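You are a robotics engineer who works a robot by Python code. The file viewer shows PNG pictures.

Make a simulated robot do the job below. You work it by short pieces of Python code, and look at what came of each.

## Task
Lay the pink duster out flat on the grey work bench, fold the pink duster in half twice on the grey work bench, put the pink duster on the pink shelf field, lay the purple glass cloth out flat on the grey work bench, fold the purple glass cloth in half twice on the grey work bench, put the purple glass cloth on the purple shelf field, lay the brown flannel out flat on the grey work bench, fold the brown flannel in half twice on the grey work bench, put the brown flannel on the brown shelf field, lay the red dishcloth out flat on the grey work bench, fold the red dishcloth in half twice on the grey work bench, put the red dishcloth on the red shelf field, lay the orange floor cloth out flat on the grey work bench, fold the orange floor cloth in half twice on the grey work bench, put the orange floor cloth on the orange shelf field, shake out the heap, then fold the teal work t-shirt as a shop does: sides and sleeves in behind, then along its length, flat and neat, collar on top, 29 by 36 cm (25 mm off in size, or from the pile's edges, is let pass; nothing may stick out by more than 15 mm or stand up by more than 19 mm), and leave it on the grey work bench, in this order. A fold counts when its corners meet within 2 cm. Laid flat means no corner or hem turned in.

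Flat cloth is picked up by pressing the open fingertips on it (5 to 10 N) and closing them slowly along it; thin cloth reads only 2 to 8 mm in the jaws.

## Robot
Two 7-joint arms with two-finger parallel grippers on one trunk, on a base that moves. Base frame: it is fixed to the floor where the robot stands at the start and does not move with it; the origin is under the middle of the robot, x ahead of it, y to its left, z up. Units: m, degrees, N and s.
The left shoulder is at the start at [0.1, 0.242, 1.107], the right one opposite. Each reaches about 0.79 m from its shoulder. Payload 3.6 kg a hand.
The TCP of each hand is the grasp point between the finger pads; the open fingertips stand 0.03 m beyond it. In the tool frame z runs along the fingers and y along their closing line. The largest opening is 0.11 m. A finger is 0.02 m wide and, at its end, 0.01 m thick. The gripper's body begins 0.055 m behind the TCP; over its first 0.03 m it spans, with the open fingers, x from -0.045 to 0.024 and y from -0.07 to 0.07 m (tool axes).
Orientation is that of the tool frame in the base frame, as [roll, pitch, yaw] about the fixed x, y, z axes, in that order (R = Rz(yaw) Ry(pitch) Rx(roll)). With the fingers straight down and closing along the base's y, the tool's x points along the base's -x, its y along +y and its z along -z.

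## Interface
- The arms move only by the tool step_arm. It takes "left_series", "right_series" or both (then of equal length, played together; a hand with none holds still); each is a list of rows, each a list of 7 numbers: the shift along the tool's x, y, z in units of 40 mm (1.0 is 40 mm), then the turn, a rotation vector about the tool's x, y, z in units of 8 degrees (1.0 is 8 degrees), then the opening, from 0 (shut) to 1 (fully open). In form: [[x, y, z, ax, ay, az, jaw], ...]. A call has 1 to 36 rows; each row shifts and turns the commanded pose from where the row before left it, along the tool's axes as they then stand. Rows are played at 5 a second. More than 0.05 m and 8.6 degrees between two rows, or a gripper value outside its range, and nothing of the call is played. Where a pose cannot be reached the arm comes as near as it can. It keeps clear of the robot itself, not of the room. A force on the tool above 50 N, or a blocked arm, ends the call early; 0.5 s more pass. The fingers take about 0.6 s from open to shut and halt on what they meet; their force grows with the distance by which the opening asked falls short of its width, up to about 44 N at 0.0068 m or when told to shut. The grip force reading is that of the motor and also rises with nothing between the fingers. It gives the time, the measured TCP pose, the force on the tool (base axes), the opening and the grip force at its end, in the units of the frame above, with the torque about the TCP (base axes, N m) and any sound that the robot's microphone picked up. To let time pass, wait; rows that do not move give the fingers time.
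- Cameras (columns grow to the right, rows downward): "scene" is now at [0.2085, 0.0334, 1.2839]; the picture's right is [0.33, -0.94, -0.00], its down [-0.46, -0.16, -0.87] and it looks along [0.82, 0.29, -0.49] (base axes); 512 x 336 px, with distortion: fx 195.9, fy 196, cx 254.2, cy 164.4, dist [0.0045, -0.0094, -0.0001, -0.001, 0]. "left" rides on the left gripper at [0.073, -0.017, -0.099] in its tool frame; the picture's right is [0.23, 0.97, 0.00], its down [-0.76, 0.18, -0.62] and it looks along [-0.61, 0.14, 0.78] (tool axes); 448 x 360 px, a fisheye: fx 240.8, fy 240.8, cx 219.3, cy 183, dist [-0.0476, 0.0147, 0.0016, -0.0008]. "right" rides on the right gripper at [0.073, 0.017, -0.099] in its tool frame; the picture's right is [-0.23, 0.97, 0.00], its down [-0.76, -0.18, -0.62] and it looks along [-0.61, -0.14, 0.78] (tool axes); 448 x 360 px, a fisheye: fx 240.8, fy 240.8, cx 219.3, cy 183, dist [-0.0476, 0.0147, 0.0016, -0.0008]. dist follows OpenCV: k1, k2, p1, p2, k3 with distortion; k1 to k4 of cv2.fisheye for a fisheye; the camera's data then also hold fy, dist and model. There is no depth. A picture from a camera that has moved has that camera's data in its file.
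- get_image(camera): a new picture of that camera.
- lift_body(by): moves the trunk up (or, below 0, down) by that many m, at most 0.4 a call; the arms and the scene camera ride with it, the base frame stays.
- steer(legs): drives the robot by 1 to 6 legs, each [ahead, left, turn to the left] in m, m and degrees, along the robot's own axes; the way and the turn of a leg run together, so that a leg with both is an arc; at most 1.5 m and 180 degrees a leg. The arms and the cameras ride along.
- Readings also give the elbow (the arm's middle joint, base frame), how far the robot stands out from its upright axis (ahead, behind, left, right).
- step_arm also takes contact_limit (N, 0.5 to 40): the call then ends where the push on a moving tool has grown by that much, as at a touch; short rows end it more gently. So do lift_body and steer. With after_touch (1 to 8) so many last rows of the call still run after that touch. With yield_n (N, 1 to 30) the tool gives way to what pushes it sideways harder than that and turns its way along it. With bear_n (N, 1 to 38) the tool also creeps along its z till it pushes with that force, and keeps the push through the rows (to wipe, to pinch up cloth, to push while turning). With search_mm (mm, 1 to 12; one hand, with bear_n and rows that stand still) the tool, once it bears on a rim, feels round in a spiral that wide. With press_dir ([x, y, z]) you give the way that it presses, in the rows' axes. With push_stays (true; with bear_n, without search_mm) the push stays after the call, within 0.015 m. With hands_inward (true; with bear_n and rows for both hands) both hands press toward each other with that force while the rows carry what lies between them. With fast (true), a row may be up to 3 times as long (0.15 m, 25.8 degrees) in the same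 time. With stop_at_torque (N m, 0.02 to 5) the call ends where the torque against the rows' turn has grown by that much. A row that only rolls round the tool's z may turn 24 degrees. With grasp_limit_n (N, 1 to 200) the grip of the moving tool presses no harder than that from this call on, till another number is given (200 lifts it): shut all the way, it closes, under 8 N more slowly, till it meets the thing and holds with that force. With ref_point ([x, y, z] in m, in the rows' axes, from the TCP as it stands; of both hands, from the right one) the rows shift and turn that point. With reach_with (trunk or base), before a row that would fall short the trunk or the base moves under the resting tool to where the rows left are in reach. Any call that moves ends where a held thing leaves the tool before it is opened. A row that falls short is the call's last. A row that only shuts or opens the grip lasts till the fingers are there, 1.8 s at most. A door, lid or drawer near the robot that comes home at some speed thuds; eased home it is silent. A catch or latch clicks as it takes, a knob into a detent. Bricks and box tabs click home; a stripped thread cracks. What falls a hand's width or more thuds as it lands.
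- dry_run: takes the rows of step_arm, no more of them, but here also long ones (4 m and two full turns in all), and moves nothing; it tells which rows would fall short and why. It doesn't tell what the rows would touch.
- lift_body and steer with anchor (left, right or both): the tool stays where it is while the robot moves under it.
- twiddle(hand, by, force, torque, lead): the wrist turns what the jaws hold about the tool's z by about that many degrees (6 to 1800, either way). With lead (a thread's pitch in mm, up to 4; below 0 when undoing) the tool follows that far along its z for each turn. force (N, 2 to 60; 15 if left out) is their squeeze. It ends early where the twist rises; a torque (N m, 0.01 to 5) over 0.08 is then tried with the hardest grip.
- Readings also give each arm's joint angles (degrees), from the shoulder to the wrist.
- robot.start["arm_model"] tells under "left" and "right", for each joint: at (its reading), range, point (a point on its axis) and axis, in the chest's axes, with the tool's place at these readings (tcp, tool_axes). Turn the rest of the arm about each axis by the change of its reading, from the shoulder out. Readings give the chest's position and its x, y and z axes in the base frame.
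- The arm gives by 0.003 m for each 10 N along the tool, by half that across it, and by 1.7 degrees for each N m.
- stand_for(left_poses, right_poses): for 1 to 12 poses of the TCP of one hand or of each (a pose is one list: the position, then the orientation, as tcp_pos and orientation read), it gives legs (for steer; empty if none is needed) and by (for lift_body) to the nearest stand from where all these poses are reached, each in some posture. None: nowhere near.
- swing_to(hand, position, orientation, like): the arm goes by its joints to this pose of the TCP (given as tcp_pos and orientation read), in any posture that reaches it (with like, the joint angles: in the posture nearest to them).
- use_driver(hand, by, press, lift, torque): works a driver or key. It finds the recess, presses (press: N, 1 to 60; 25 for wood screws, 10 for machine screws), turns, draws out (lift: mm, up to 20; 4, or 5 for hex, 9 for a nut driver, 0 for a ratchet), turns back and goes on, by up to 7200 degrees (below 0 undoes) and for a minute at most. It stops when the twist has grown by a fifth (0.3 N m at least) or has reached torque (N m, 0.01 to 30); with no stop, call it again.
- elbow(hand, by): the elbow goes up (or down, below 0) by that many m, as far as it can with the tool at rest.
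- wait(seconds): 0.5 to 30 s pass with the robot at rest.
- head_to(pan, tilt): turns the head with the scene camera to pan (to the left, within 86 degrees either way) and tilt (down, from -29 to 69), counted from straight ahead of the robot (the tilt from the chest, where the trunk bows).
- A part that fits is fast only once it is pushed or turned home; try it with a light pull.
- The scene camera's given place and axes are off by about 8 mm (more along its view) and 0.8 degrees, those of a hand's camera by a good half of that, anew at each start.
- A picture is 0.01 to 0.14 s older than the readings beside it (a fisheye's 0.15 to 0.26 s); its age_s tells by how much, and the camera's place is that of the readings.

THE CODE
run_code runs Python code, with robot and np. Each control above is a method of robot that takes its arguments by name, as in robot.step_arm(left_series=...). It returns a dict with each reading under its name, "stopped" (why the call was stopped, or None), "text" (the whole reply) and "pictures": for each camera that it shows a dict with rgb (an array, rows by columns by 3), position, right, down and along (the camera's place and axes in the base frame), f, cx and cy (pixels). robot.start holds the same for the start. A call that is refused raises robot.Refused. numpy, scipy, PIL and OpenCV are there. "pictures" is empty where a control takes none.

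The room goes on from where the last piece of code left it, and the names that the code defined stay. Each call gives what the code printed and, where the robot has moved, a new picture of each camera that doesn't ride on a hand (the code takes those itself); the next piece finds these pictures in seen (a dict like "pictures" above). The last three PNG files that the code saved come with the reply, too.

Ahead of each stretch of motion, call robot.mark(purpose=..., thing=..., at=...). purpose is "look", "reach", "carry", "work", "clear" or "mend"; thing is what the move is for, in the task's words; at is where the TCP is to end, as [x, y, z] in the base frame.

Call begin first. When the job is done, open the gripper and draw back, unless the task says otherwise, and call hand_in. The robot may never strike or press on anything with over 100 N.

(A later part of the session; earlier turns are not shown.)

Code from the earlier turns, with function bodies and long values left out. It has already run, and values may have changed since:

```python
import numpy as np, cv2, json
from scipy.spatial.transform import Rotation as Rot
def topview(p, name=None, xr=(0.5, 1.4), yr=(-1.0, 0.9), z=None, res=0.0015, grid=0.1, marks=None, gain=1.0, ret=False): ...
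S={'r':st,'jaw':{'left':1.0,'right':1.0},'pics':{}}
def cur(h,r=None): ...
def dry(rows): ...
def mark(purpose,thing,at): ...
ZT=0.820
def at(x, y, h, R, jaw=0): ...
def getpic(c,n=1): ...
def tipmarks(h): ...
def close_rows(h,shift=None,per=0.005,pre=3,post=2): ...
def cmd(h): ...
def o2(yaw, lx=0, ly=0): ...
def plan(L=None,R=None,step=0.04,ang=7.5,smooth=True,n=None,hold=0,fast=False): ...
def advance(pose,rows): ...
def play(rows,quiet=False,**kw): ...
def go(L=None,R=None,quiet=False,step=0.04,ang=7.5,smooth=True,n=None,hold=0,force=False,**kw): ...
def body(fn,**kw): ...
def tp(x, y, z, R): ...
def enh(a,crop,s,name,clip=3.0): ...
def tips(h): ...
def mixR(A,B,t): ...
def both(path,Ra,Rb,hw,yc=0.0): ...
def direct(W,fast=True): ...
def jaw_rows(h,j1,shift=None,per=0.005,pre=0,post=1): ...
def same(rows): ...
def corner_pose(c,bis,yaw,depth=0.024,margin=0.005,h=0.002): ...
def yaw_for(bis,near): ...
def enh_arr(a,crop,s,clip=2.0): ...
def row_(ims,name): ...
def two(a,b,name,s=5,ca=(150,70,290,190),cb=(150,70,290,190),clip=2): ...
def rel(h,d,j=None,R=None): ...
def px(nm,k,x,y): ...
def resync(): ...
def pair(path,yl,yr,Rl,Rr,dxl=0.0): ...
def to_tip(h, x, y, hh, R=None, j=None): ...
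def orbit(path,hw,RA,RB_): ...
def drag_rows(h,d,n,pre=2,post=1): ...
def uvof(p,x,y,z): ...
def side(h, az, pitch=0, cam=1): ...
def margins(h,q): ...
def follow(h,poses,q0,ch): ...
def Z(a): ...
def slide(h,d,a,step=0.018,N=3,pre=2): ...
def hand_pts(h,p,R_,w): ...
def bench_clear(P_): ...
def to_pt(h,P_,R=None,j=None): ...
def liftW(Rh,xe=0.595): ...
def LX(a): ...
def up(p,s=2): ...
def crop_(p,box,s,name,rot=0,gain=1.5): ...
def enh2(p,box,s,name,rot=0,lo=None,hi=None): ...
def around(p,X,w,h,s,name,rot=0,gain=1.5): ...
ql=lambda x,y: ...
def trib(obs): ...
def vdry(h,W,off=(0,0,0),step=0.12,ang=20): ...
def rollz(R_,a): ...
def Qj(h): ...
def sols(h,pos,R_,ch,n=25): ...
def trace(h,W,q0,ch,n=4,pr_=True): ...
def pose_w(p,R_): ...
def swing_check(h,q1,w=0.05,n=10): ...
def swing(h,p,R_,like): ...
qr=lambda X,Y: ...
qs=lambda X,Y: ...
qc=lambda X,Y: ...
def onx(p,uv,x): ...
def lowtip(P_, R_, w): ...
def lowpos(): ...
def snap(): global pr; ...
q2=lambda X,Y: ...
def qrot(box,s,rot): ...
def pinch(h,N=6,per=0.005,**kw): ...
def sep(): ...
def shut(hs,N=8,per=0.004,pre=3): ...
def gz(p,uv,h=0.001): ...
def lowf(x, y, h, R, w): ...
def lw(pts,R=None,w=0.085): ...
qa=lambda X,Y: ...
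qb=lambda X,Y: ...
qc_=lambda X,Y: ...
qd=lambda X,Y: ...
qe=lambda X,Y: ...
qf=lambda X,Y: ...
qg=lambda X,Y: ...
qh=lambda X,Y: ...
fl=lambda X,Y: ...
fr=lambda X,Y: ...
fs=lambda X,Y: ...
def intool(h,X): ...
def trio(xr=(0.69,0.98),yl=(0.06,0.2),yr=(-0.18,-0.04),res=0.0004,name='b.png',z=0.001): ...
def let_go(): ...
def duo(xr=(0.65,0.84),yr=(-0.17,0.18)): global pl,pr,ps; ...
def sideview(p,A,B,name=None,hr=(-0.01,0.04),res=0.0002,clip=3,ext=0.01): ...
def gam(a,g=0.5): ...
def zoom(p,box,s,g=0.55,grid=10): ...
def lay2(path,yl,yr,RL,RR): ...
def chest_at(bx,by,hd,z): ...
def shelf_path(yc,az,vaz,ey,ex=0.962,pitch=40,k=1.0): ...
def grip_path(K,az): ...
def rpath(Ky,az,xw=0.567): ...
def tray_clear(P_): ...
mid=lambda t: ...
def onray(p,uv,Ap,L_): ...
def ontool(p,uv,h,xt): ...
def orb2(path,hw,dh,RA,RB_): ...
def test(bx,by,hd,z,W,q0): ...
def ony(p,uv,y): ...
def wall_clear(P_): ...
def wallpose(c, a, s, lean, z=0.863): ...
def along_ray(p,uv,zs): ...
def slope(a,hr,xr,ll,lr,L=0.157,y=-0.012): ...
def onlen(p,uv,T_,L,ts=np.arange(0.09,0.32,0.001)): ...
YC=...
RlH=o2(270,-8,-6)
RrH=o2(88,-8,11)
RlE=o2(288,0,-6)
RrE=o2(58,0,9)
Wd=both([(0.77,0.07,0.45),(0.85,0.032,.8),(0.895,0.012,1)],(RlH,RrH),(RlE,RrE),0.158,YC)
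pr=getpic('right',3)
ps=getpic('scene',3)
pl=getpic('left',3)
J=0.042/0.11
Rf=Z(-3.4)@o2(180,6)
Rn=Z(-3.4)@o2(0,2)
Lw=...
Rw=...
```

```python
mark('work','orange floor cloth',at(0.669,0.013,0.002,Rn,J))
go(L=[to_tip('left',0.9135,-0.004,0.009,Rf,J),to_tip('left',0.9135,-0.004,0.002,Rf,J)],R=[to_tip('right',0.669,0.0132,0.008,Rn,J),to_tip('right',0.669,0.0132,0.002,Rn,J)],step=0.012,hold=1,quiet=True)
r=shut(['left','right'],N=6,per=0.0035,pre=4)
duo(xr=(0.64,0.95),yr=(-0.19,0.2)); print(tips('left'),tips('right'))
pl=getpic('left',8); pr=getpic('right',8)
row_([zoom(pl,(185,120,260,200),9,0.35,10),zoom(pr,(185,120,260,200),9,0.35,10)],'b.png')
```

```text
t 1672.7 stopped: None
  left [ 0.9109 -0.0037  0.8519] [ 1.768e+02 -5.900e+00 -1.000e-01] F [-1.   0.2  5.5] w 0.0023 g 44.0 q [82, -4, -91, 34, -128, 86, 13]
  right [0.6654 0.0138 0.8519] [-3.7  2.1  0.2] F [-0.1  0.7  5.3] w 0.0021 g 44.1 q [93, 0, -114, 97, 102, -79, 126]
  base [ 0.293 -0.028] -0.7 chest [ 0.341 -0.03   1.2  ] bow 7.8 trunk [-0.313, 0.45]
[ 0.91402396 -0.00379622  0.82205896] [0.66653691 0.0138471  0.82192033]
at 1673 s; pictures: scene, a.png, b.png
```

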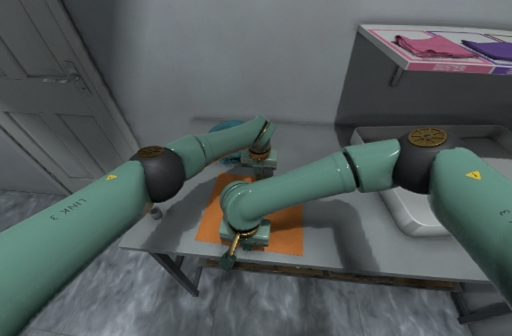

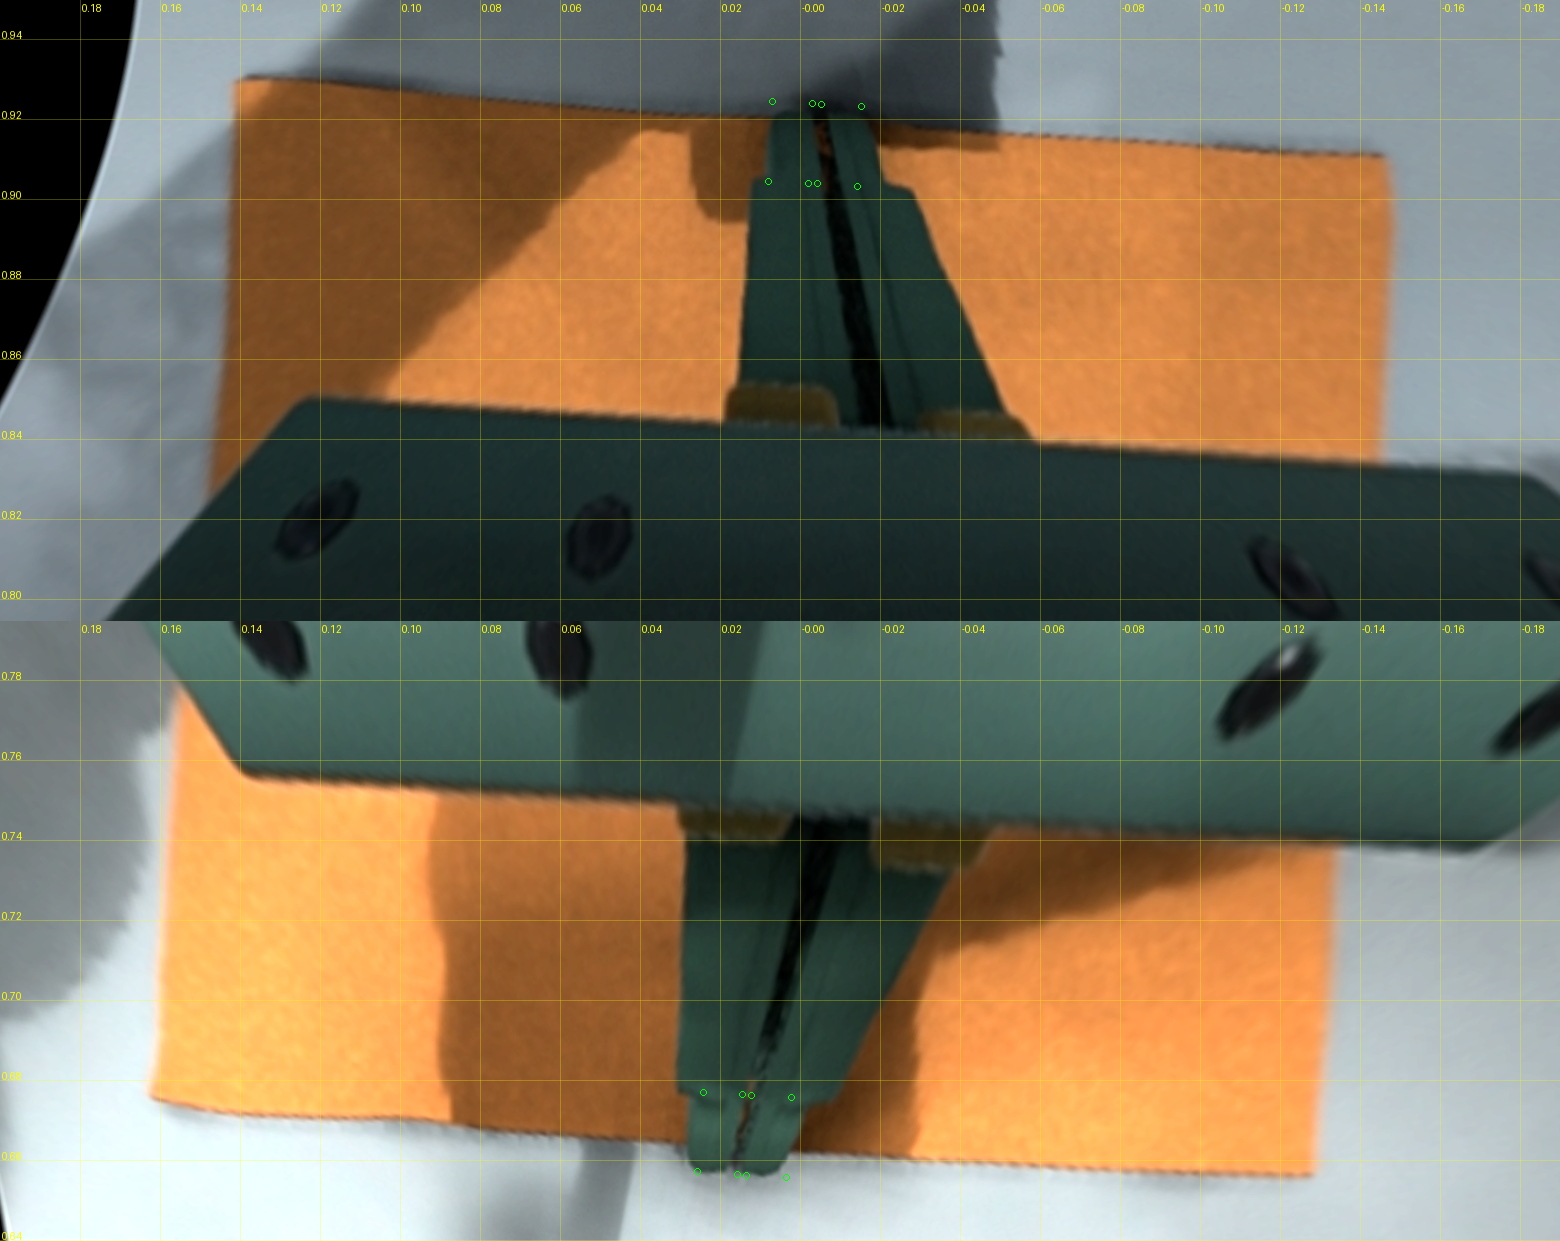

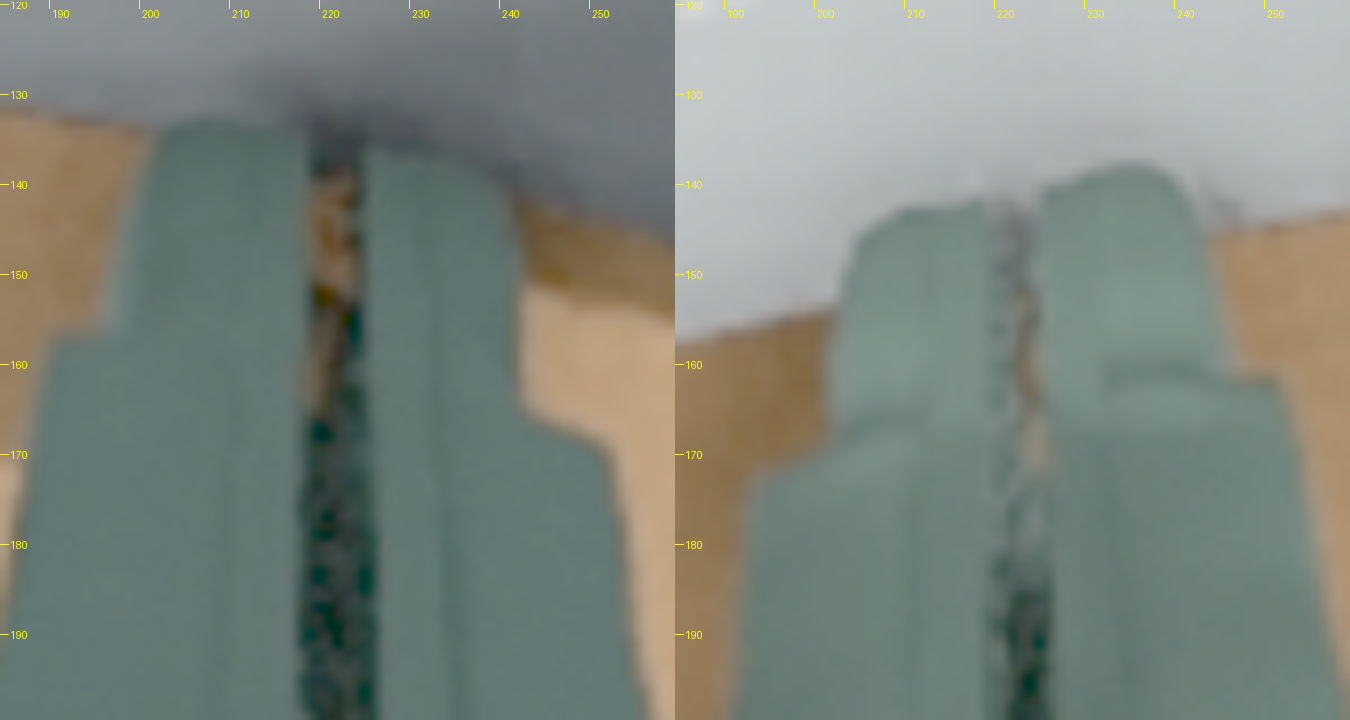

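```python
S['cmd']={}
tl,tr=tips('left'),tips('right'); c=(tl+tr)/2; hw=np.linalg.norm(tl-tr)/2; phi=np.degrees(np.arctan2(*(tl-tr)[1::-1])); print(c,hw,phi)
RA=Z(-phi)@cur('left')[1]; RB_=Z(-phi)@cur('right')[1]
mark('work','orange floor cloth',(0.82,0.11,0.86))
hw2=hw+0.0005; YC=-0.015
P=orbit([(c[0],c[1],0.025,phi,0),(c[0]-0.003,c[1],0.08,phi,0),(c[0]-0.008,c[1],0.14,phi+4,0),(0.77,-0.002,0.175,22,-1),(0.73,-0.008,0.185,52,-4),(0.675,-0.013,0.185,80,-10),(0.618,YC,0.17,90,-16),(0.591,YC,0.135,90,-18),(0.586,YC,0.095,90,-19)],hw2,RA,RB_)
r=go(**P,step=0.026,ang=6,hold=2)
ps=getpic('scene',2); pl=getpic('left',1); pr=getpic('right',1)
row_([zoom(pl,(170,60,290,200),5,0.45,20),zoom(pr,(150,60,270,200),5,0.45,20)],'c.png')
if min(r['left_grip_width'],r['right_grip_width'])>0.0012:
    for lean,xe in((-32,0.812),(-29,0.812),(-27,0.81)):
        P=orbit([(0.598,YC,0.068,90,-21),(0.635,YC,0.05,90,-25),(0.70,YC,0.034,90,-28),(0.765,YC,0.02,90,lean),(xe,YC,0.011,90,lean)],hw2+0.0005,RA,RB_)
        t=dry(plan(**P,step=0.022)); print(lean,t[:100])
        if 'every row' in t: break
    r=go(**P,step=0.022,hold=1)
    pr=getpic('right',3); ps=getpic('scene',3); pl=getpic('left',3)
    trio(xr=(0.62,0.88),yl=(0.04,0.18),yr=(-0.2,-0.06),name='a.png')
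    row_([zoom(pl,(60,40,330,260),3.3,0.45,20),zoom(pr,(120,40,390,260),3.3,0.45,20)],'b.png')
```

```text
[0.79028043 0.00502544 0.82198965] 0.12405758959079242 -4.077708927193011
t 1678.5 stopped: None
  left [0.5945 0.1068 0.9374] [-91.1  -5.7 -19. ] F [0.4 0.2 0.1] w 0.0022 g 44.3 q [74, 37, -80, 126, -136, 130, 133]
  right [ 0.5993 -0.1398  0.9423] [89.6  1.7 19.5] F [-0.9  0.1 -0.1] w 0.0021 g 43.9 q [84, 36, -91, 124, 130, -106, 31]
  base [ 0.293 -0.028] -0.7 chest [ 0.342 -0.029  1.199] bow 7.9 trunk [-0.313, 0.45]
-32 right hand would fall short: row 12 (row 12: the arm is stretched; short by 0.01 m and 0.0 degrees; 
-29 every row is in reach
t 1682.2 stopped: None
  left [0.8259 0.1077 0.8522] [-92.3  -5.5 -28.9] F [ 0.6 -0.5 -0.1] w 0.0022 g 44.2 q [82, 3, -97, 31, -127, 125, 74]
  right [ 0.8273 -0.14    0.8556] [89.3  1.9 29.4] F [-0.3  0.4  0.1] w 0.0021 g 44.2 q [80, -3, -85, 20, 136, -127, -22]
  base [ 0.293 -0.028] -0.7 chest [ 0.342 -0.029  1.199] bow 7.9 trunk [-0.313, 0.45]
at 1682 s; pictures: scene, c.png, a.png, b.png
```

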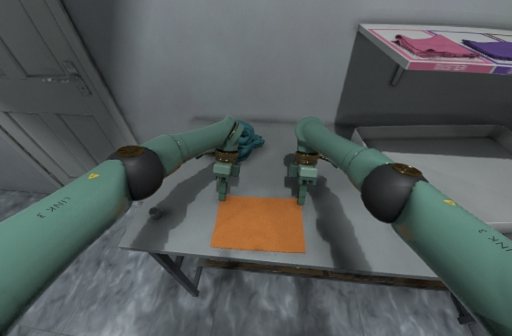

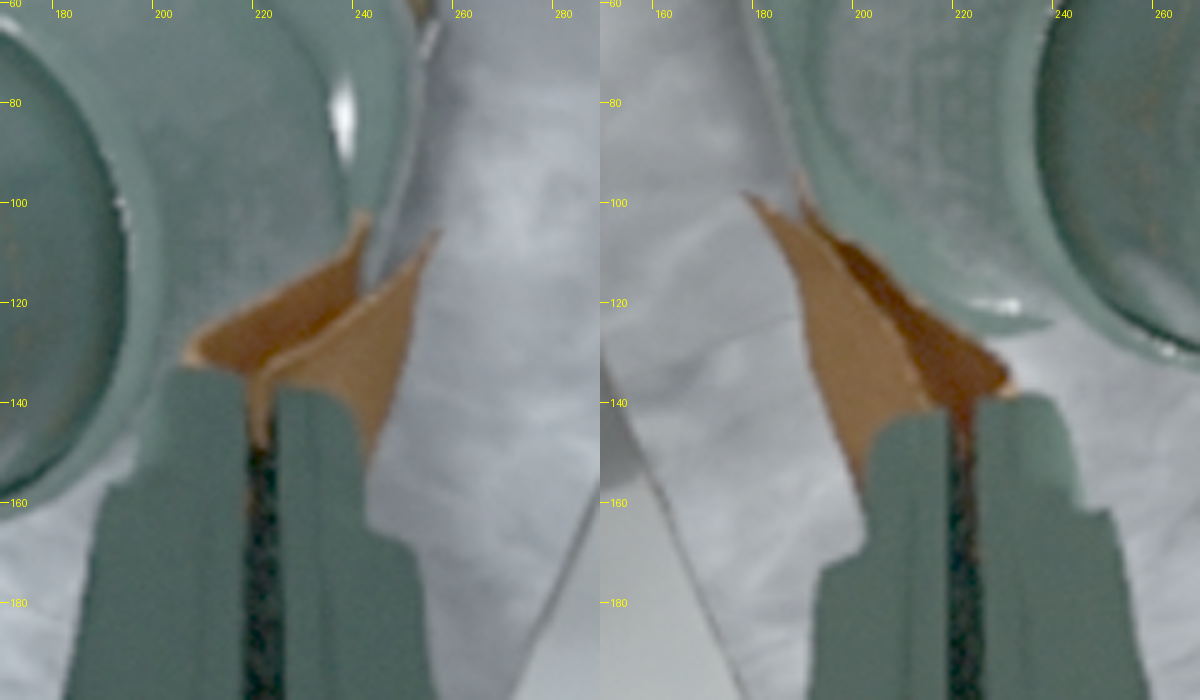

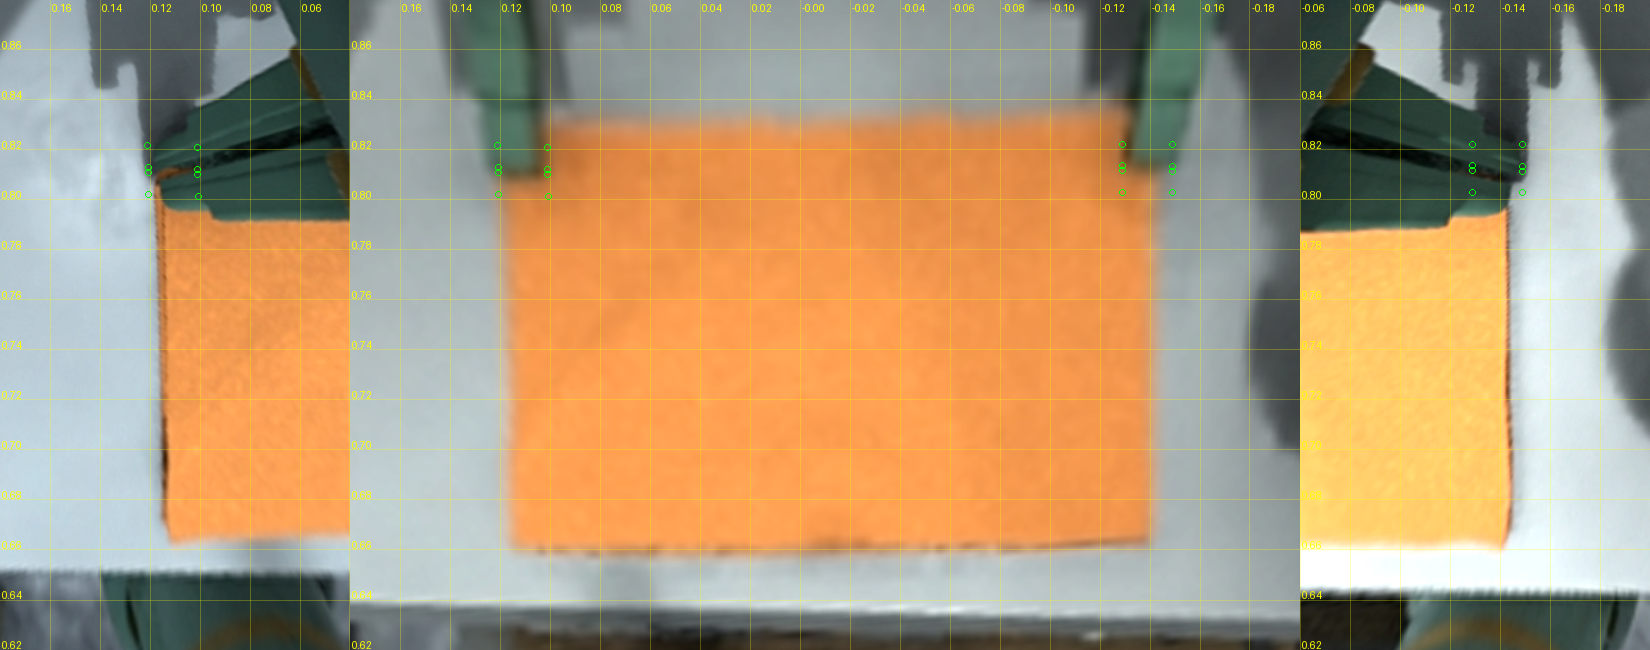

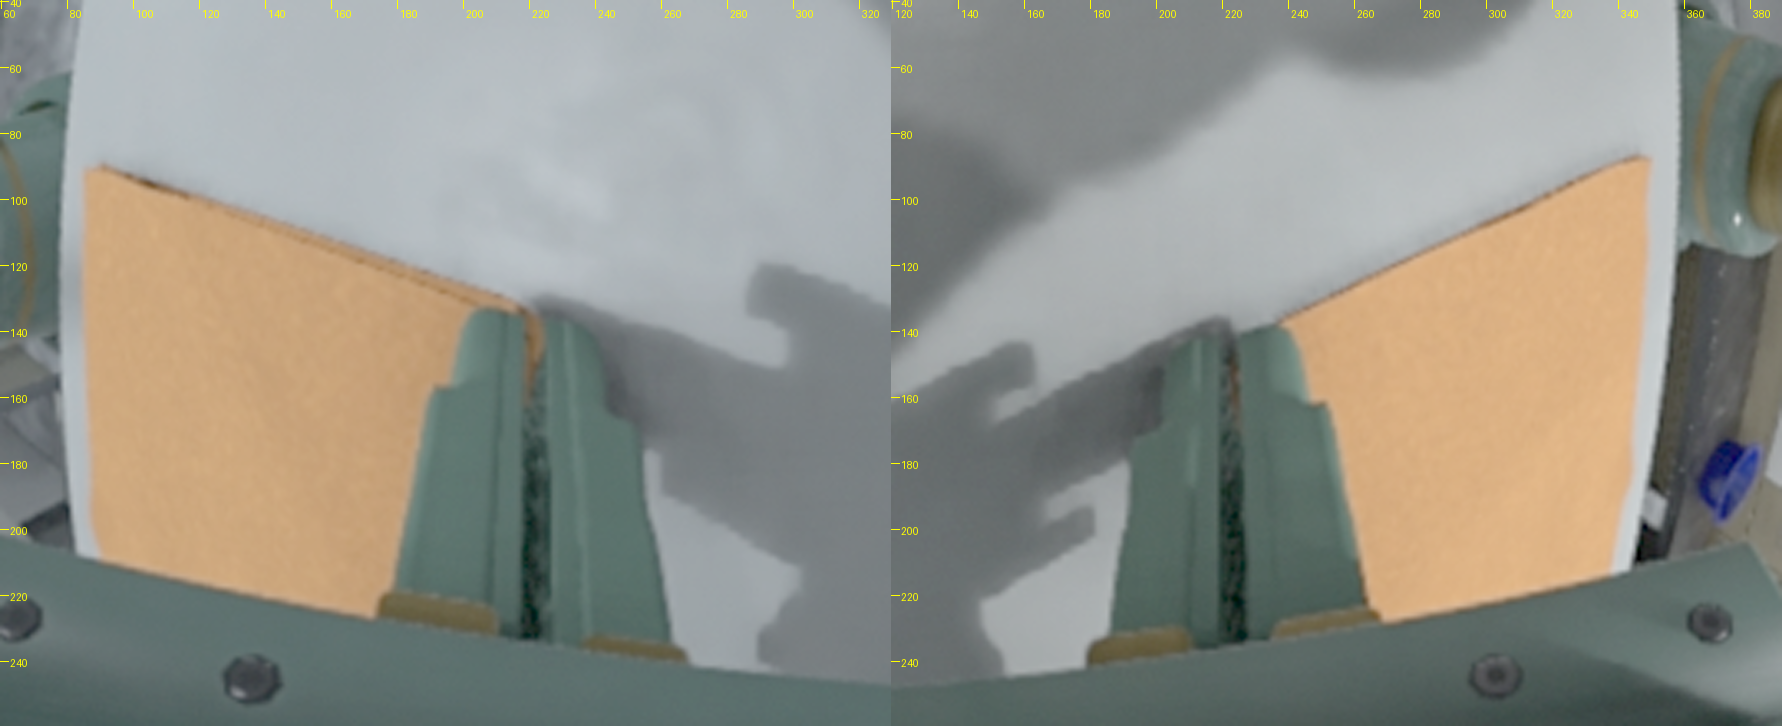

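```python
mark('clear','orange floor cloth',(0.79,0.15,0.89))
go(L=[rel('left',(-0.001,-0.0005,0.003),0.125)],R=[rel('right',(-0.002,0.0005,0.001),0.125)],hold=1,quiet=True)
A=Rot.from_rotvec(np.radians([0,-14,0])).as_matrix()
RL1=cmd('left')[1]; RR1=cmd('right')[1]
go(L=[rel('left',(0.001,0.016,0.001)),rel('left',(-0.002,0.03,0.005)),rel('left',(-0.02,0.03,0.04),R=A@RL1,j=0.3)],R=[rel('right',(0.0,-0.016,0.001)),rel('right',(-0.003,-0.03,0.005)),rel('right',(-0.03,-0.03,0.035),R=A@RR1,j=0.3)],step=0.014,quiet=True)
Rn=o2(0,2); Rf=o2(180,-2); J=0.040/0.11; ym=-0.0125
mark('reach','orange floor cloth',at(0.670,ym,0.003,Rn,J))
Rw=[(at(0.72,-0.115,0.05,o2(42,-5),J),o2(42,-5),J),(at(0.676,ym-0.012,0.033,o2(5,2),J),o2(5,2),J),(at(0.670,ym,0.014,Rn,J),Rn,J)]
Lw=[(at(0.81,0.08,0.052,o2(222,-8),J),o2(222,-8),J),(at(0.82,ym+0.012,0.033,o2(185,-4),J),o2(185,-4),J),(at(0.819,ym,0.014,Rf,J),Rf,J)]
r=go(L=Lw,R=Rw,step=0.03,hold=1)
duo(xr=(0.635,0.85),yr=(-0.17,0.14)); print(tips('left'),tips('right'))
```

```text
t 1688.1 stopped: None
  left [ 0.8193 -0.0106  0.8619] [179.7   1.6   0. ] F [0.1 0.3 0.2] w 0.0397 g 0.0 q [83, 8, -95, 68, -128, 95, 33]
  right [ 0.6702 -0.0096  0.8608] [ 0.4  1.7 -0.3] F [-1.1  0.1 -0.7] w 0.0393 g 0.0 q [87, 8, -106, 101, 101, -91, 123]
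  base [ 0.293 -0.028] -0.7 chest [ 0.342 -0.029  1.199] bow 7.8 trunk [-0.313, 0.45]
[ 0.81844262 -0.01062127  0.8319117 ] [ 0.67111375 -0.00971659  0.83081362]
at 1688 s; pictures: scene, a.png
```

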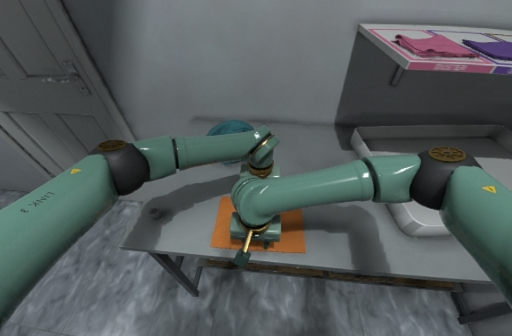

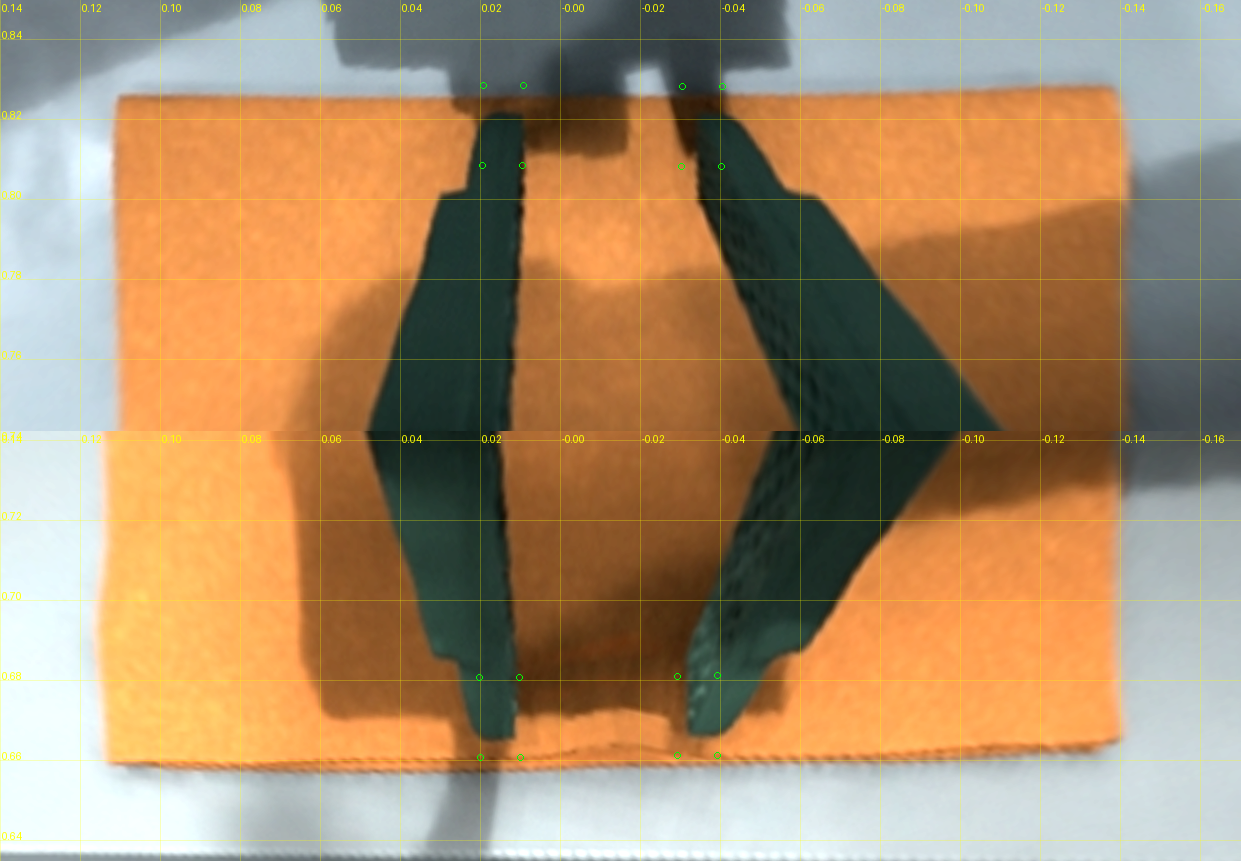

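```python
mark('work','orange floor cloth',at(0.665,-0.013,0.003,Rn))
go(L=[to_tip('left',0.818,-0.0143,0.0035,Rf,J)],R=[to_tip('right',0.666,-0.013,0.0035,Rn,J)],step=0.01,hold=1,quiet=True)
rows={h:[[0,0,0,0,0,0,J]]*4+[[0,0,0,0,0,0,float(J+(0.006/0.11-J)*(i+1)/11)] for i in range(11)]+[[0,0,0,0,0,0,0.006/0.11]] for h in('left','right')}
r=play(rows,bear_n=7)
pl0=getpic('left',3); pr0=getpic('right',3)
S['cmd']={}
J2=0.039/0.11
go(L=[rel('left',(0,0,0.007)),rel('left',(0,0,0.008),J2)],R=[rel('right',(0,0,0.007)),rel('right',(0,0,0.008),J2)],n=5,hold=1)
duo(xr=(0.635,0.85),yr=(-0.17,0.14))
row_([zoom(pl0,(160,115,285,200),6,0.4,10),zoom(pr0,(160,115,285,200),6,0.4,10)],'c.png')
pl=getpic('left',5); pr=getpic('right',5)
row_([zoom(pl,(160,115,285,200),6,0.4,10),zoom(pr,(160,115,285,200),6,0.4,10)],'b.png')
```

```text
t 1694.6 stopped: None
  left [ 0.8188 -0.0144  0.8513] [-179.8    1.6    0.2] F [-1.6  1.2  7.2] w 0.0061 g 0.1 q [82, 7, -95, 65, -128, 94, 33]
  right [ 0.6657 -0.0141  0.8522] [ 0.1  2.2 -0.4] F [ 1.5 -0.4  7.9] w 0.0059 g 0.0 q [86, 8, -107, 102, 99, -90, 124]
  base [ 0.293 -0.028] -0.7 chest [ 0.342 -0.029  1.2  ] bow 7.8 trunk [-0.313, 0.45]
t 1696.0 stopped: None
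  left [ 0.819  -0.0151  0.8583] [-1.798e+02  1.700e+00  1.000e-01] F [ 0.3 -0.3 -0.8] w 0.0394 g 0.0 q [83, 7, -95, 66, -128, 94, 33]
  right [ 0.6652 -0.0145  0.857 ] [ 0.   2.  -0.4] F [ 0.3  0.1 -0.5] w 0.0391 g 0.0 q [87, 8, -106, 103, 100, -90, 125]
  base [ 0.293 -0.028] -0.7 chest [ 0.343 -0.029  1.199] bow 7.9 trunk [-0.313, 0.45]
at 1696 s; pictures: scene, a.png, c.png, b.png
```

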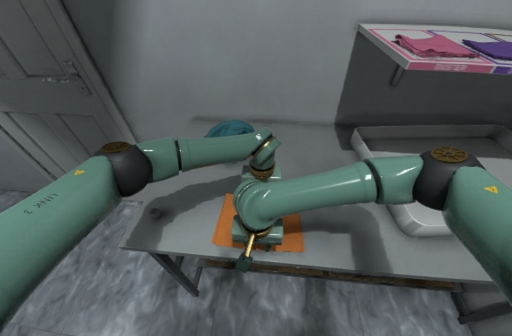

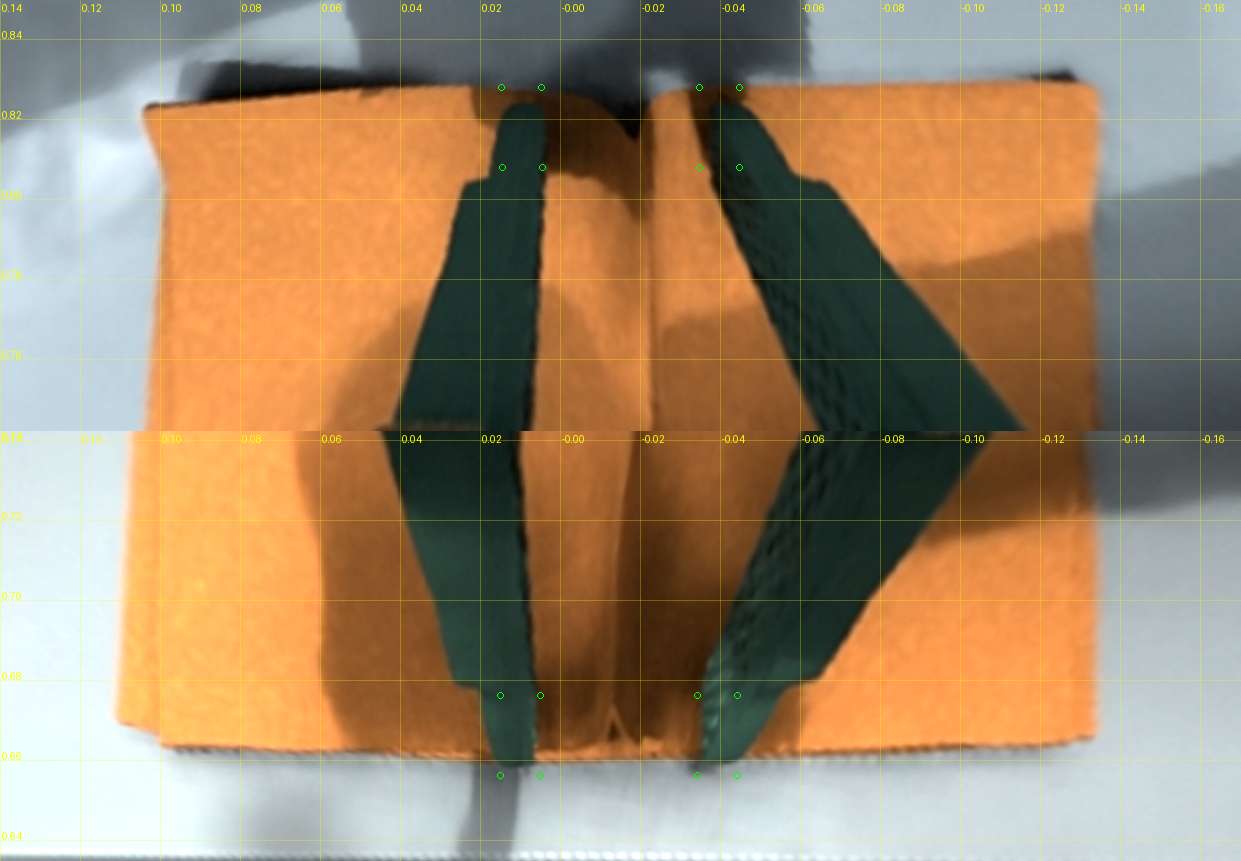

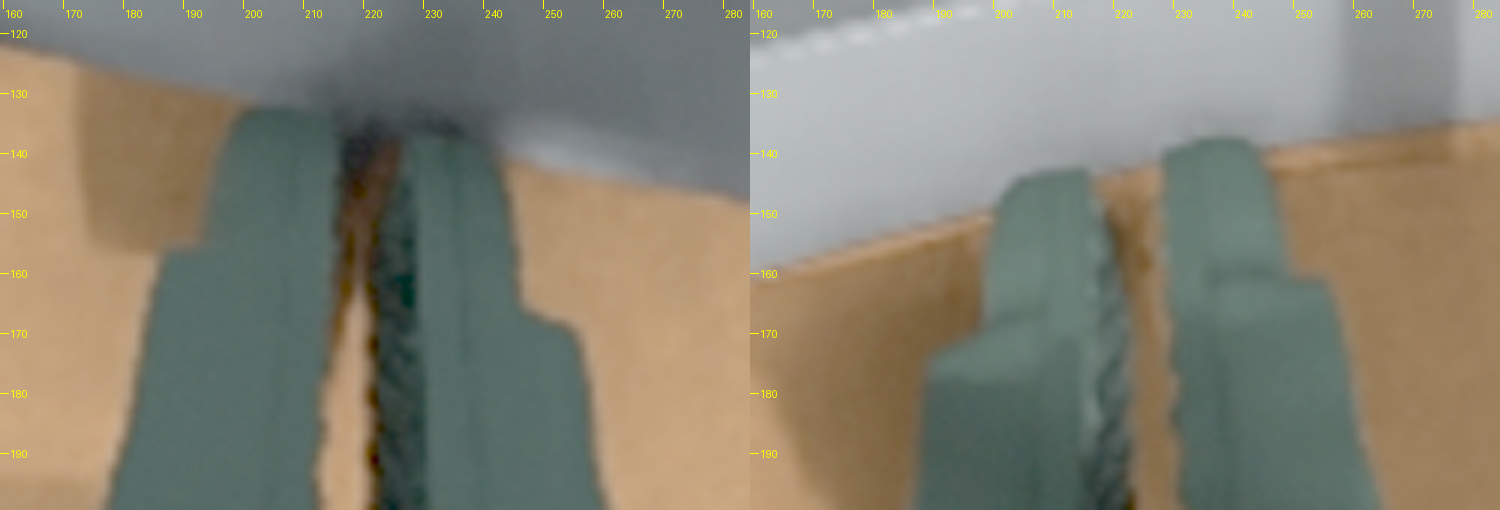

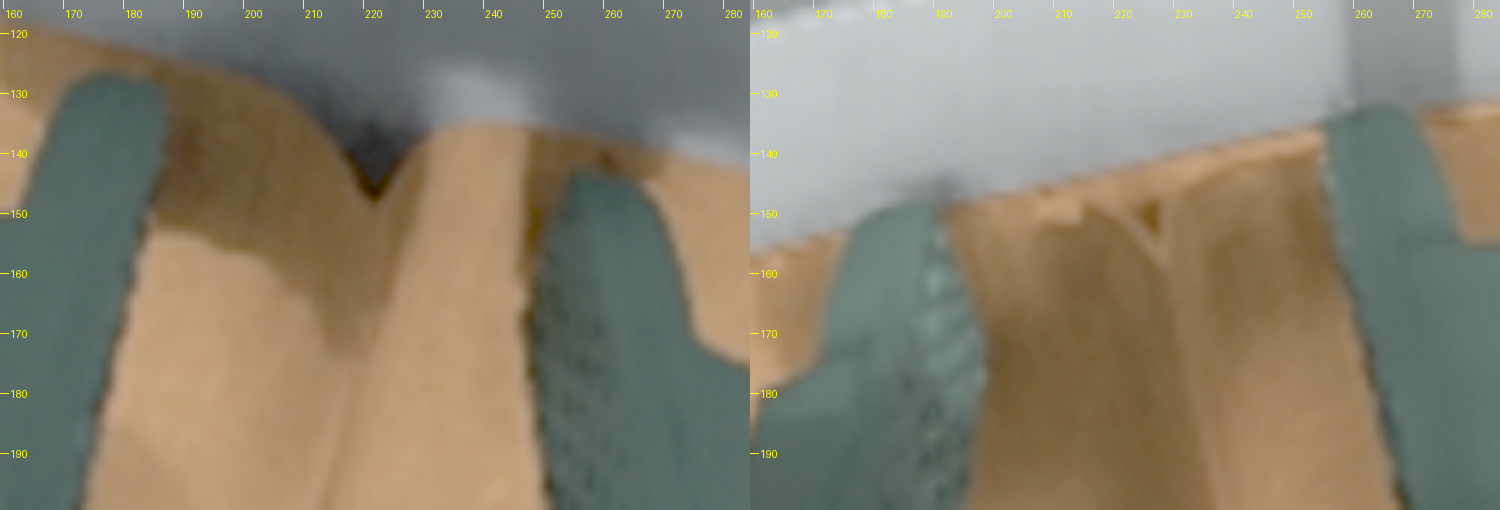

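```python
J2=0.060/0.11; J3=0.070/0.11
go(L=[to_tip('left',0.816,-0.016,0.009,Rf,J2),to_tip('left',0.816,-0.016,0.0035,Rf,J2)],R=[to_tip('right',0.665,-0.014,0.012,Rn,0.5),to_tip('right',0.665,-0.014,0.022,Rn,J3)],step=0.006,hold=2,quiet=True)
r=shut(['left'],N=7,per=0.0035,pre=4)
pl=getpic('left',5); pr=getpic('right',5)
duo(xr=(0.635,0.85),yr=(-0.17,0.14))
row_([zoom(pl,(160,115,285,200),6,0.4,10),zoom(pr,(140,105,305,200),5.5,0.4,10)],'b.png')
```

```text
t 1705.8 stopped: None
  left [ 0.817  -0.0156  0.8513] [179.7   1.9   0. ] F [1.3 0.2 7.4] w 0.003 g 43.7 q [82, 7, -95, 66, -128, 94, 33]
  right [ 0.6633 -0.0146  0.8734] [ 0.   1.9 -0. ] F [-0.1  0.3 -0.4] w 0.0703 g 0.0 q [89, 9, -106, 104, 102, -91, 125]
  base [ 0.293 -0.028] -0.7 chest [ 0.343 -0.029  1.199] bow 7.8 trunk [-0.313, 0.45]
at 1706 s; pictures: scene, a.png, b.png
```

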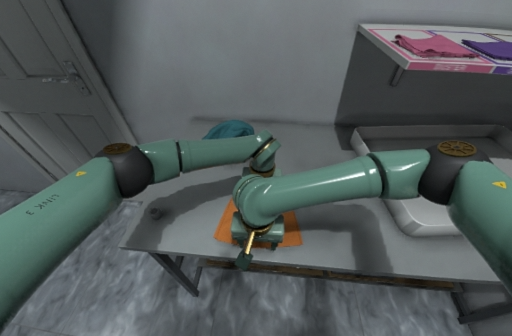

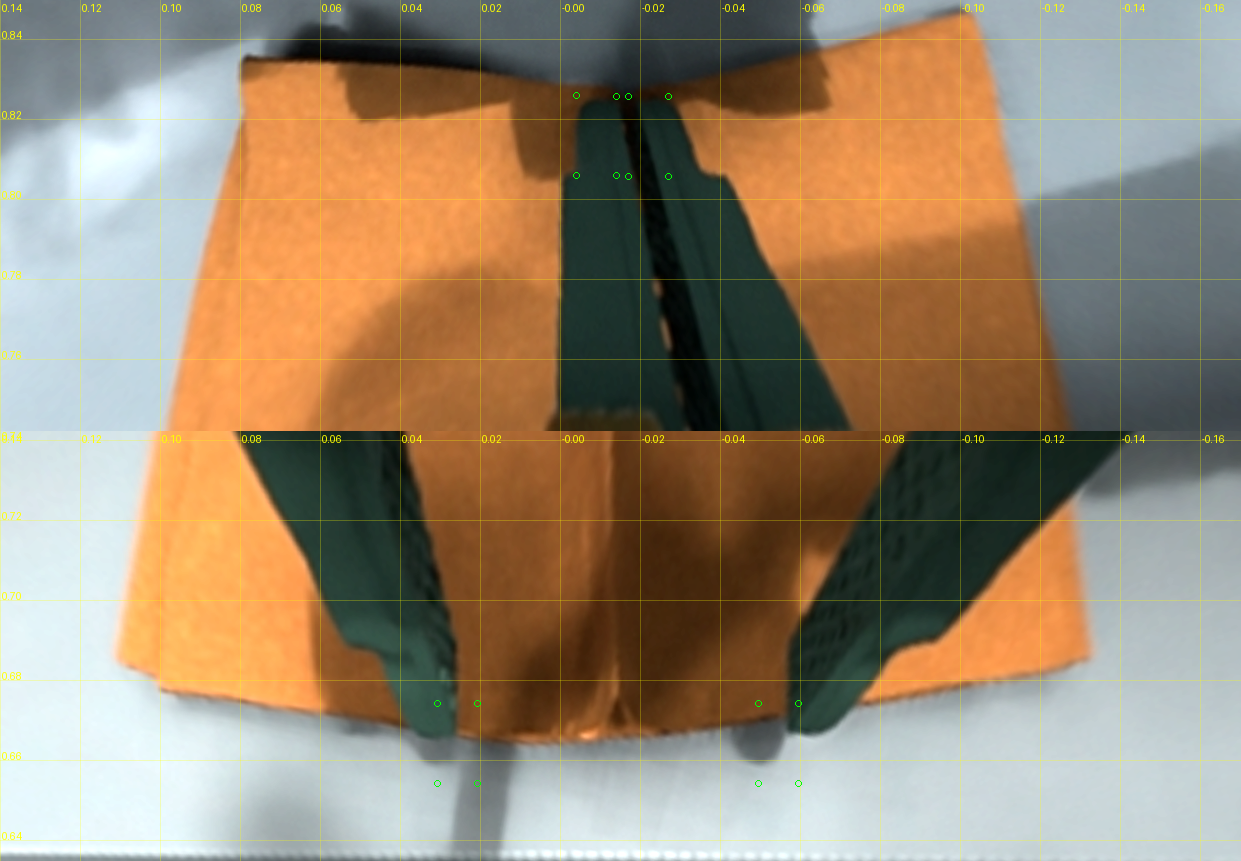

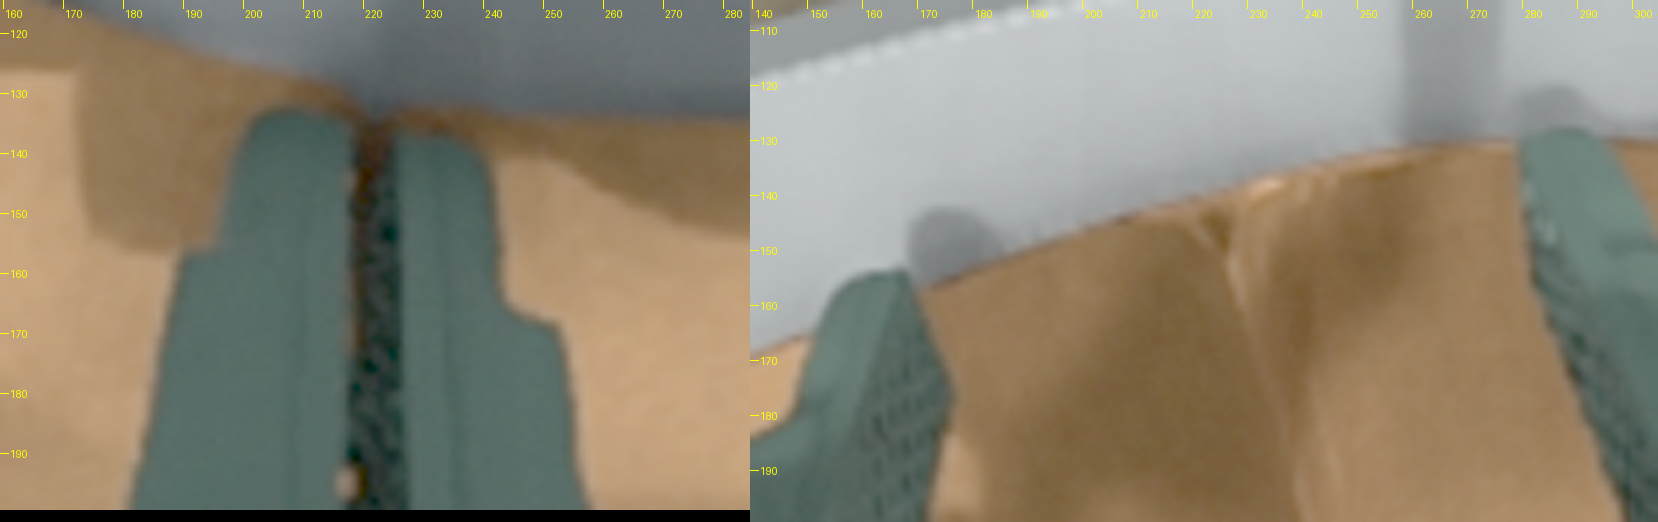

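```python
S['cmd'].pop('left',None)
tl=tips('left')
go(L=[to_pt('left',(tl[0],tl[1],ZT+0.015),o2(180,-6),0),to_pt('left',(tl[0]-0.002,tl[1],ZT+0.036),o2(180,-16),0)],step=0.008,ang=3,hold=2)
pl=getpic('left',5); pr=getpic('right',5)
duo(xr=(0.635,0.85),yr=(-0.17,0.14))
row_([zoom(pl,(120,85,325,200),3.6,0.4,10),zoom(pr,(140,105,305,200),5.5,0.4,10)],'b.png')
```

```text
t 1707.5 stopped: None
  left [ 0.8225 -0.0141  0.8816] [180.   16.2  -0.3] F [ 0.7  0.3 -0.7] w 0.003 g 43.5 q [86, -1, -96, 46, -117, 107, 13]
  right [ 0.6637 -0.0145  0.8732] [ 0.   1.9 -0. ] F [0.7 0.2 0.5] w 0.0703 g 0.1 q [89, 9, -106, 104, 102, -91, 125]
  base [ 0.293 -0.028] -0.7 chest [ 0.343 -0.029  1.199] bow 7.9 trunk [-0.313, 0.45]
at 1708 s; pictures: scene, a.png, b.png
```

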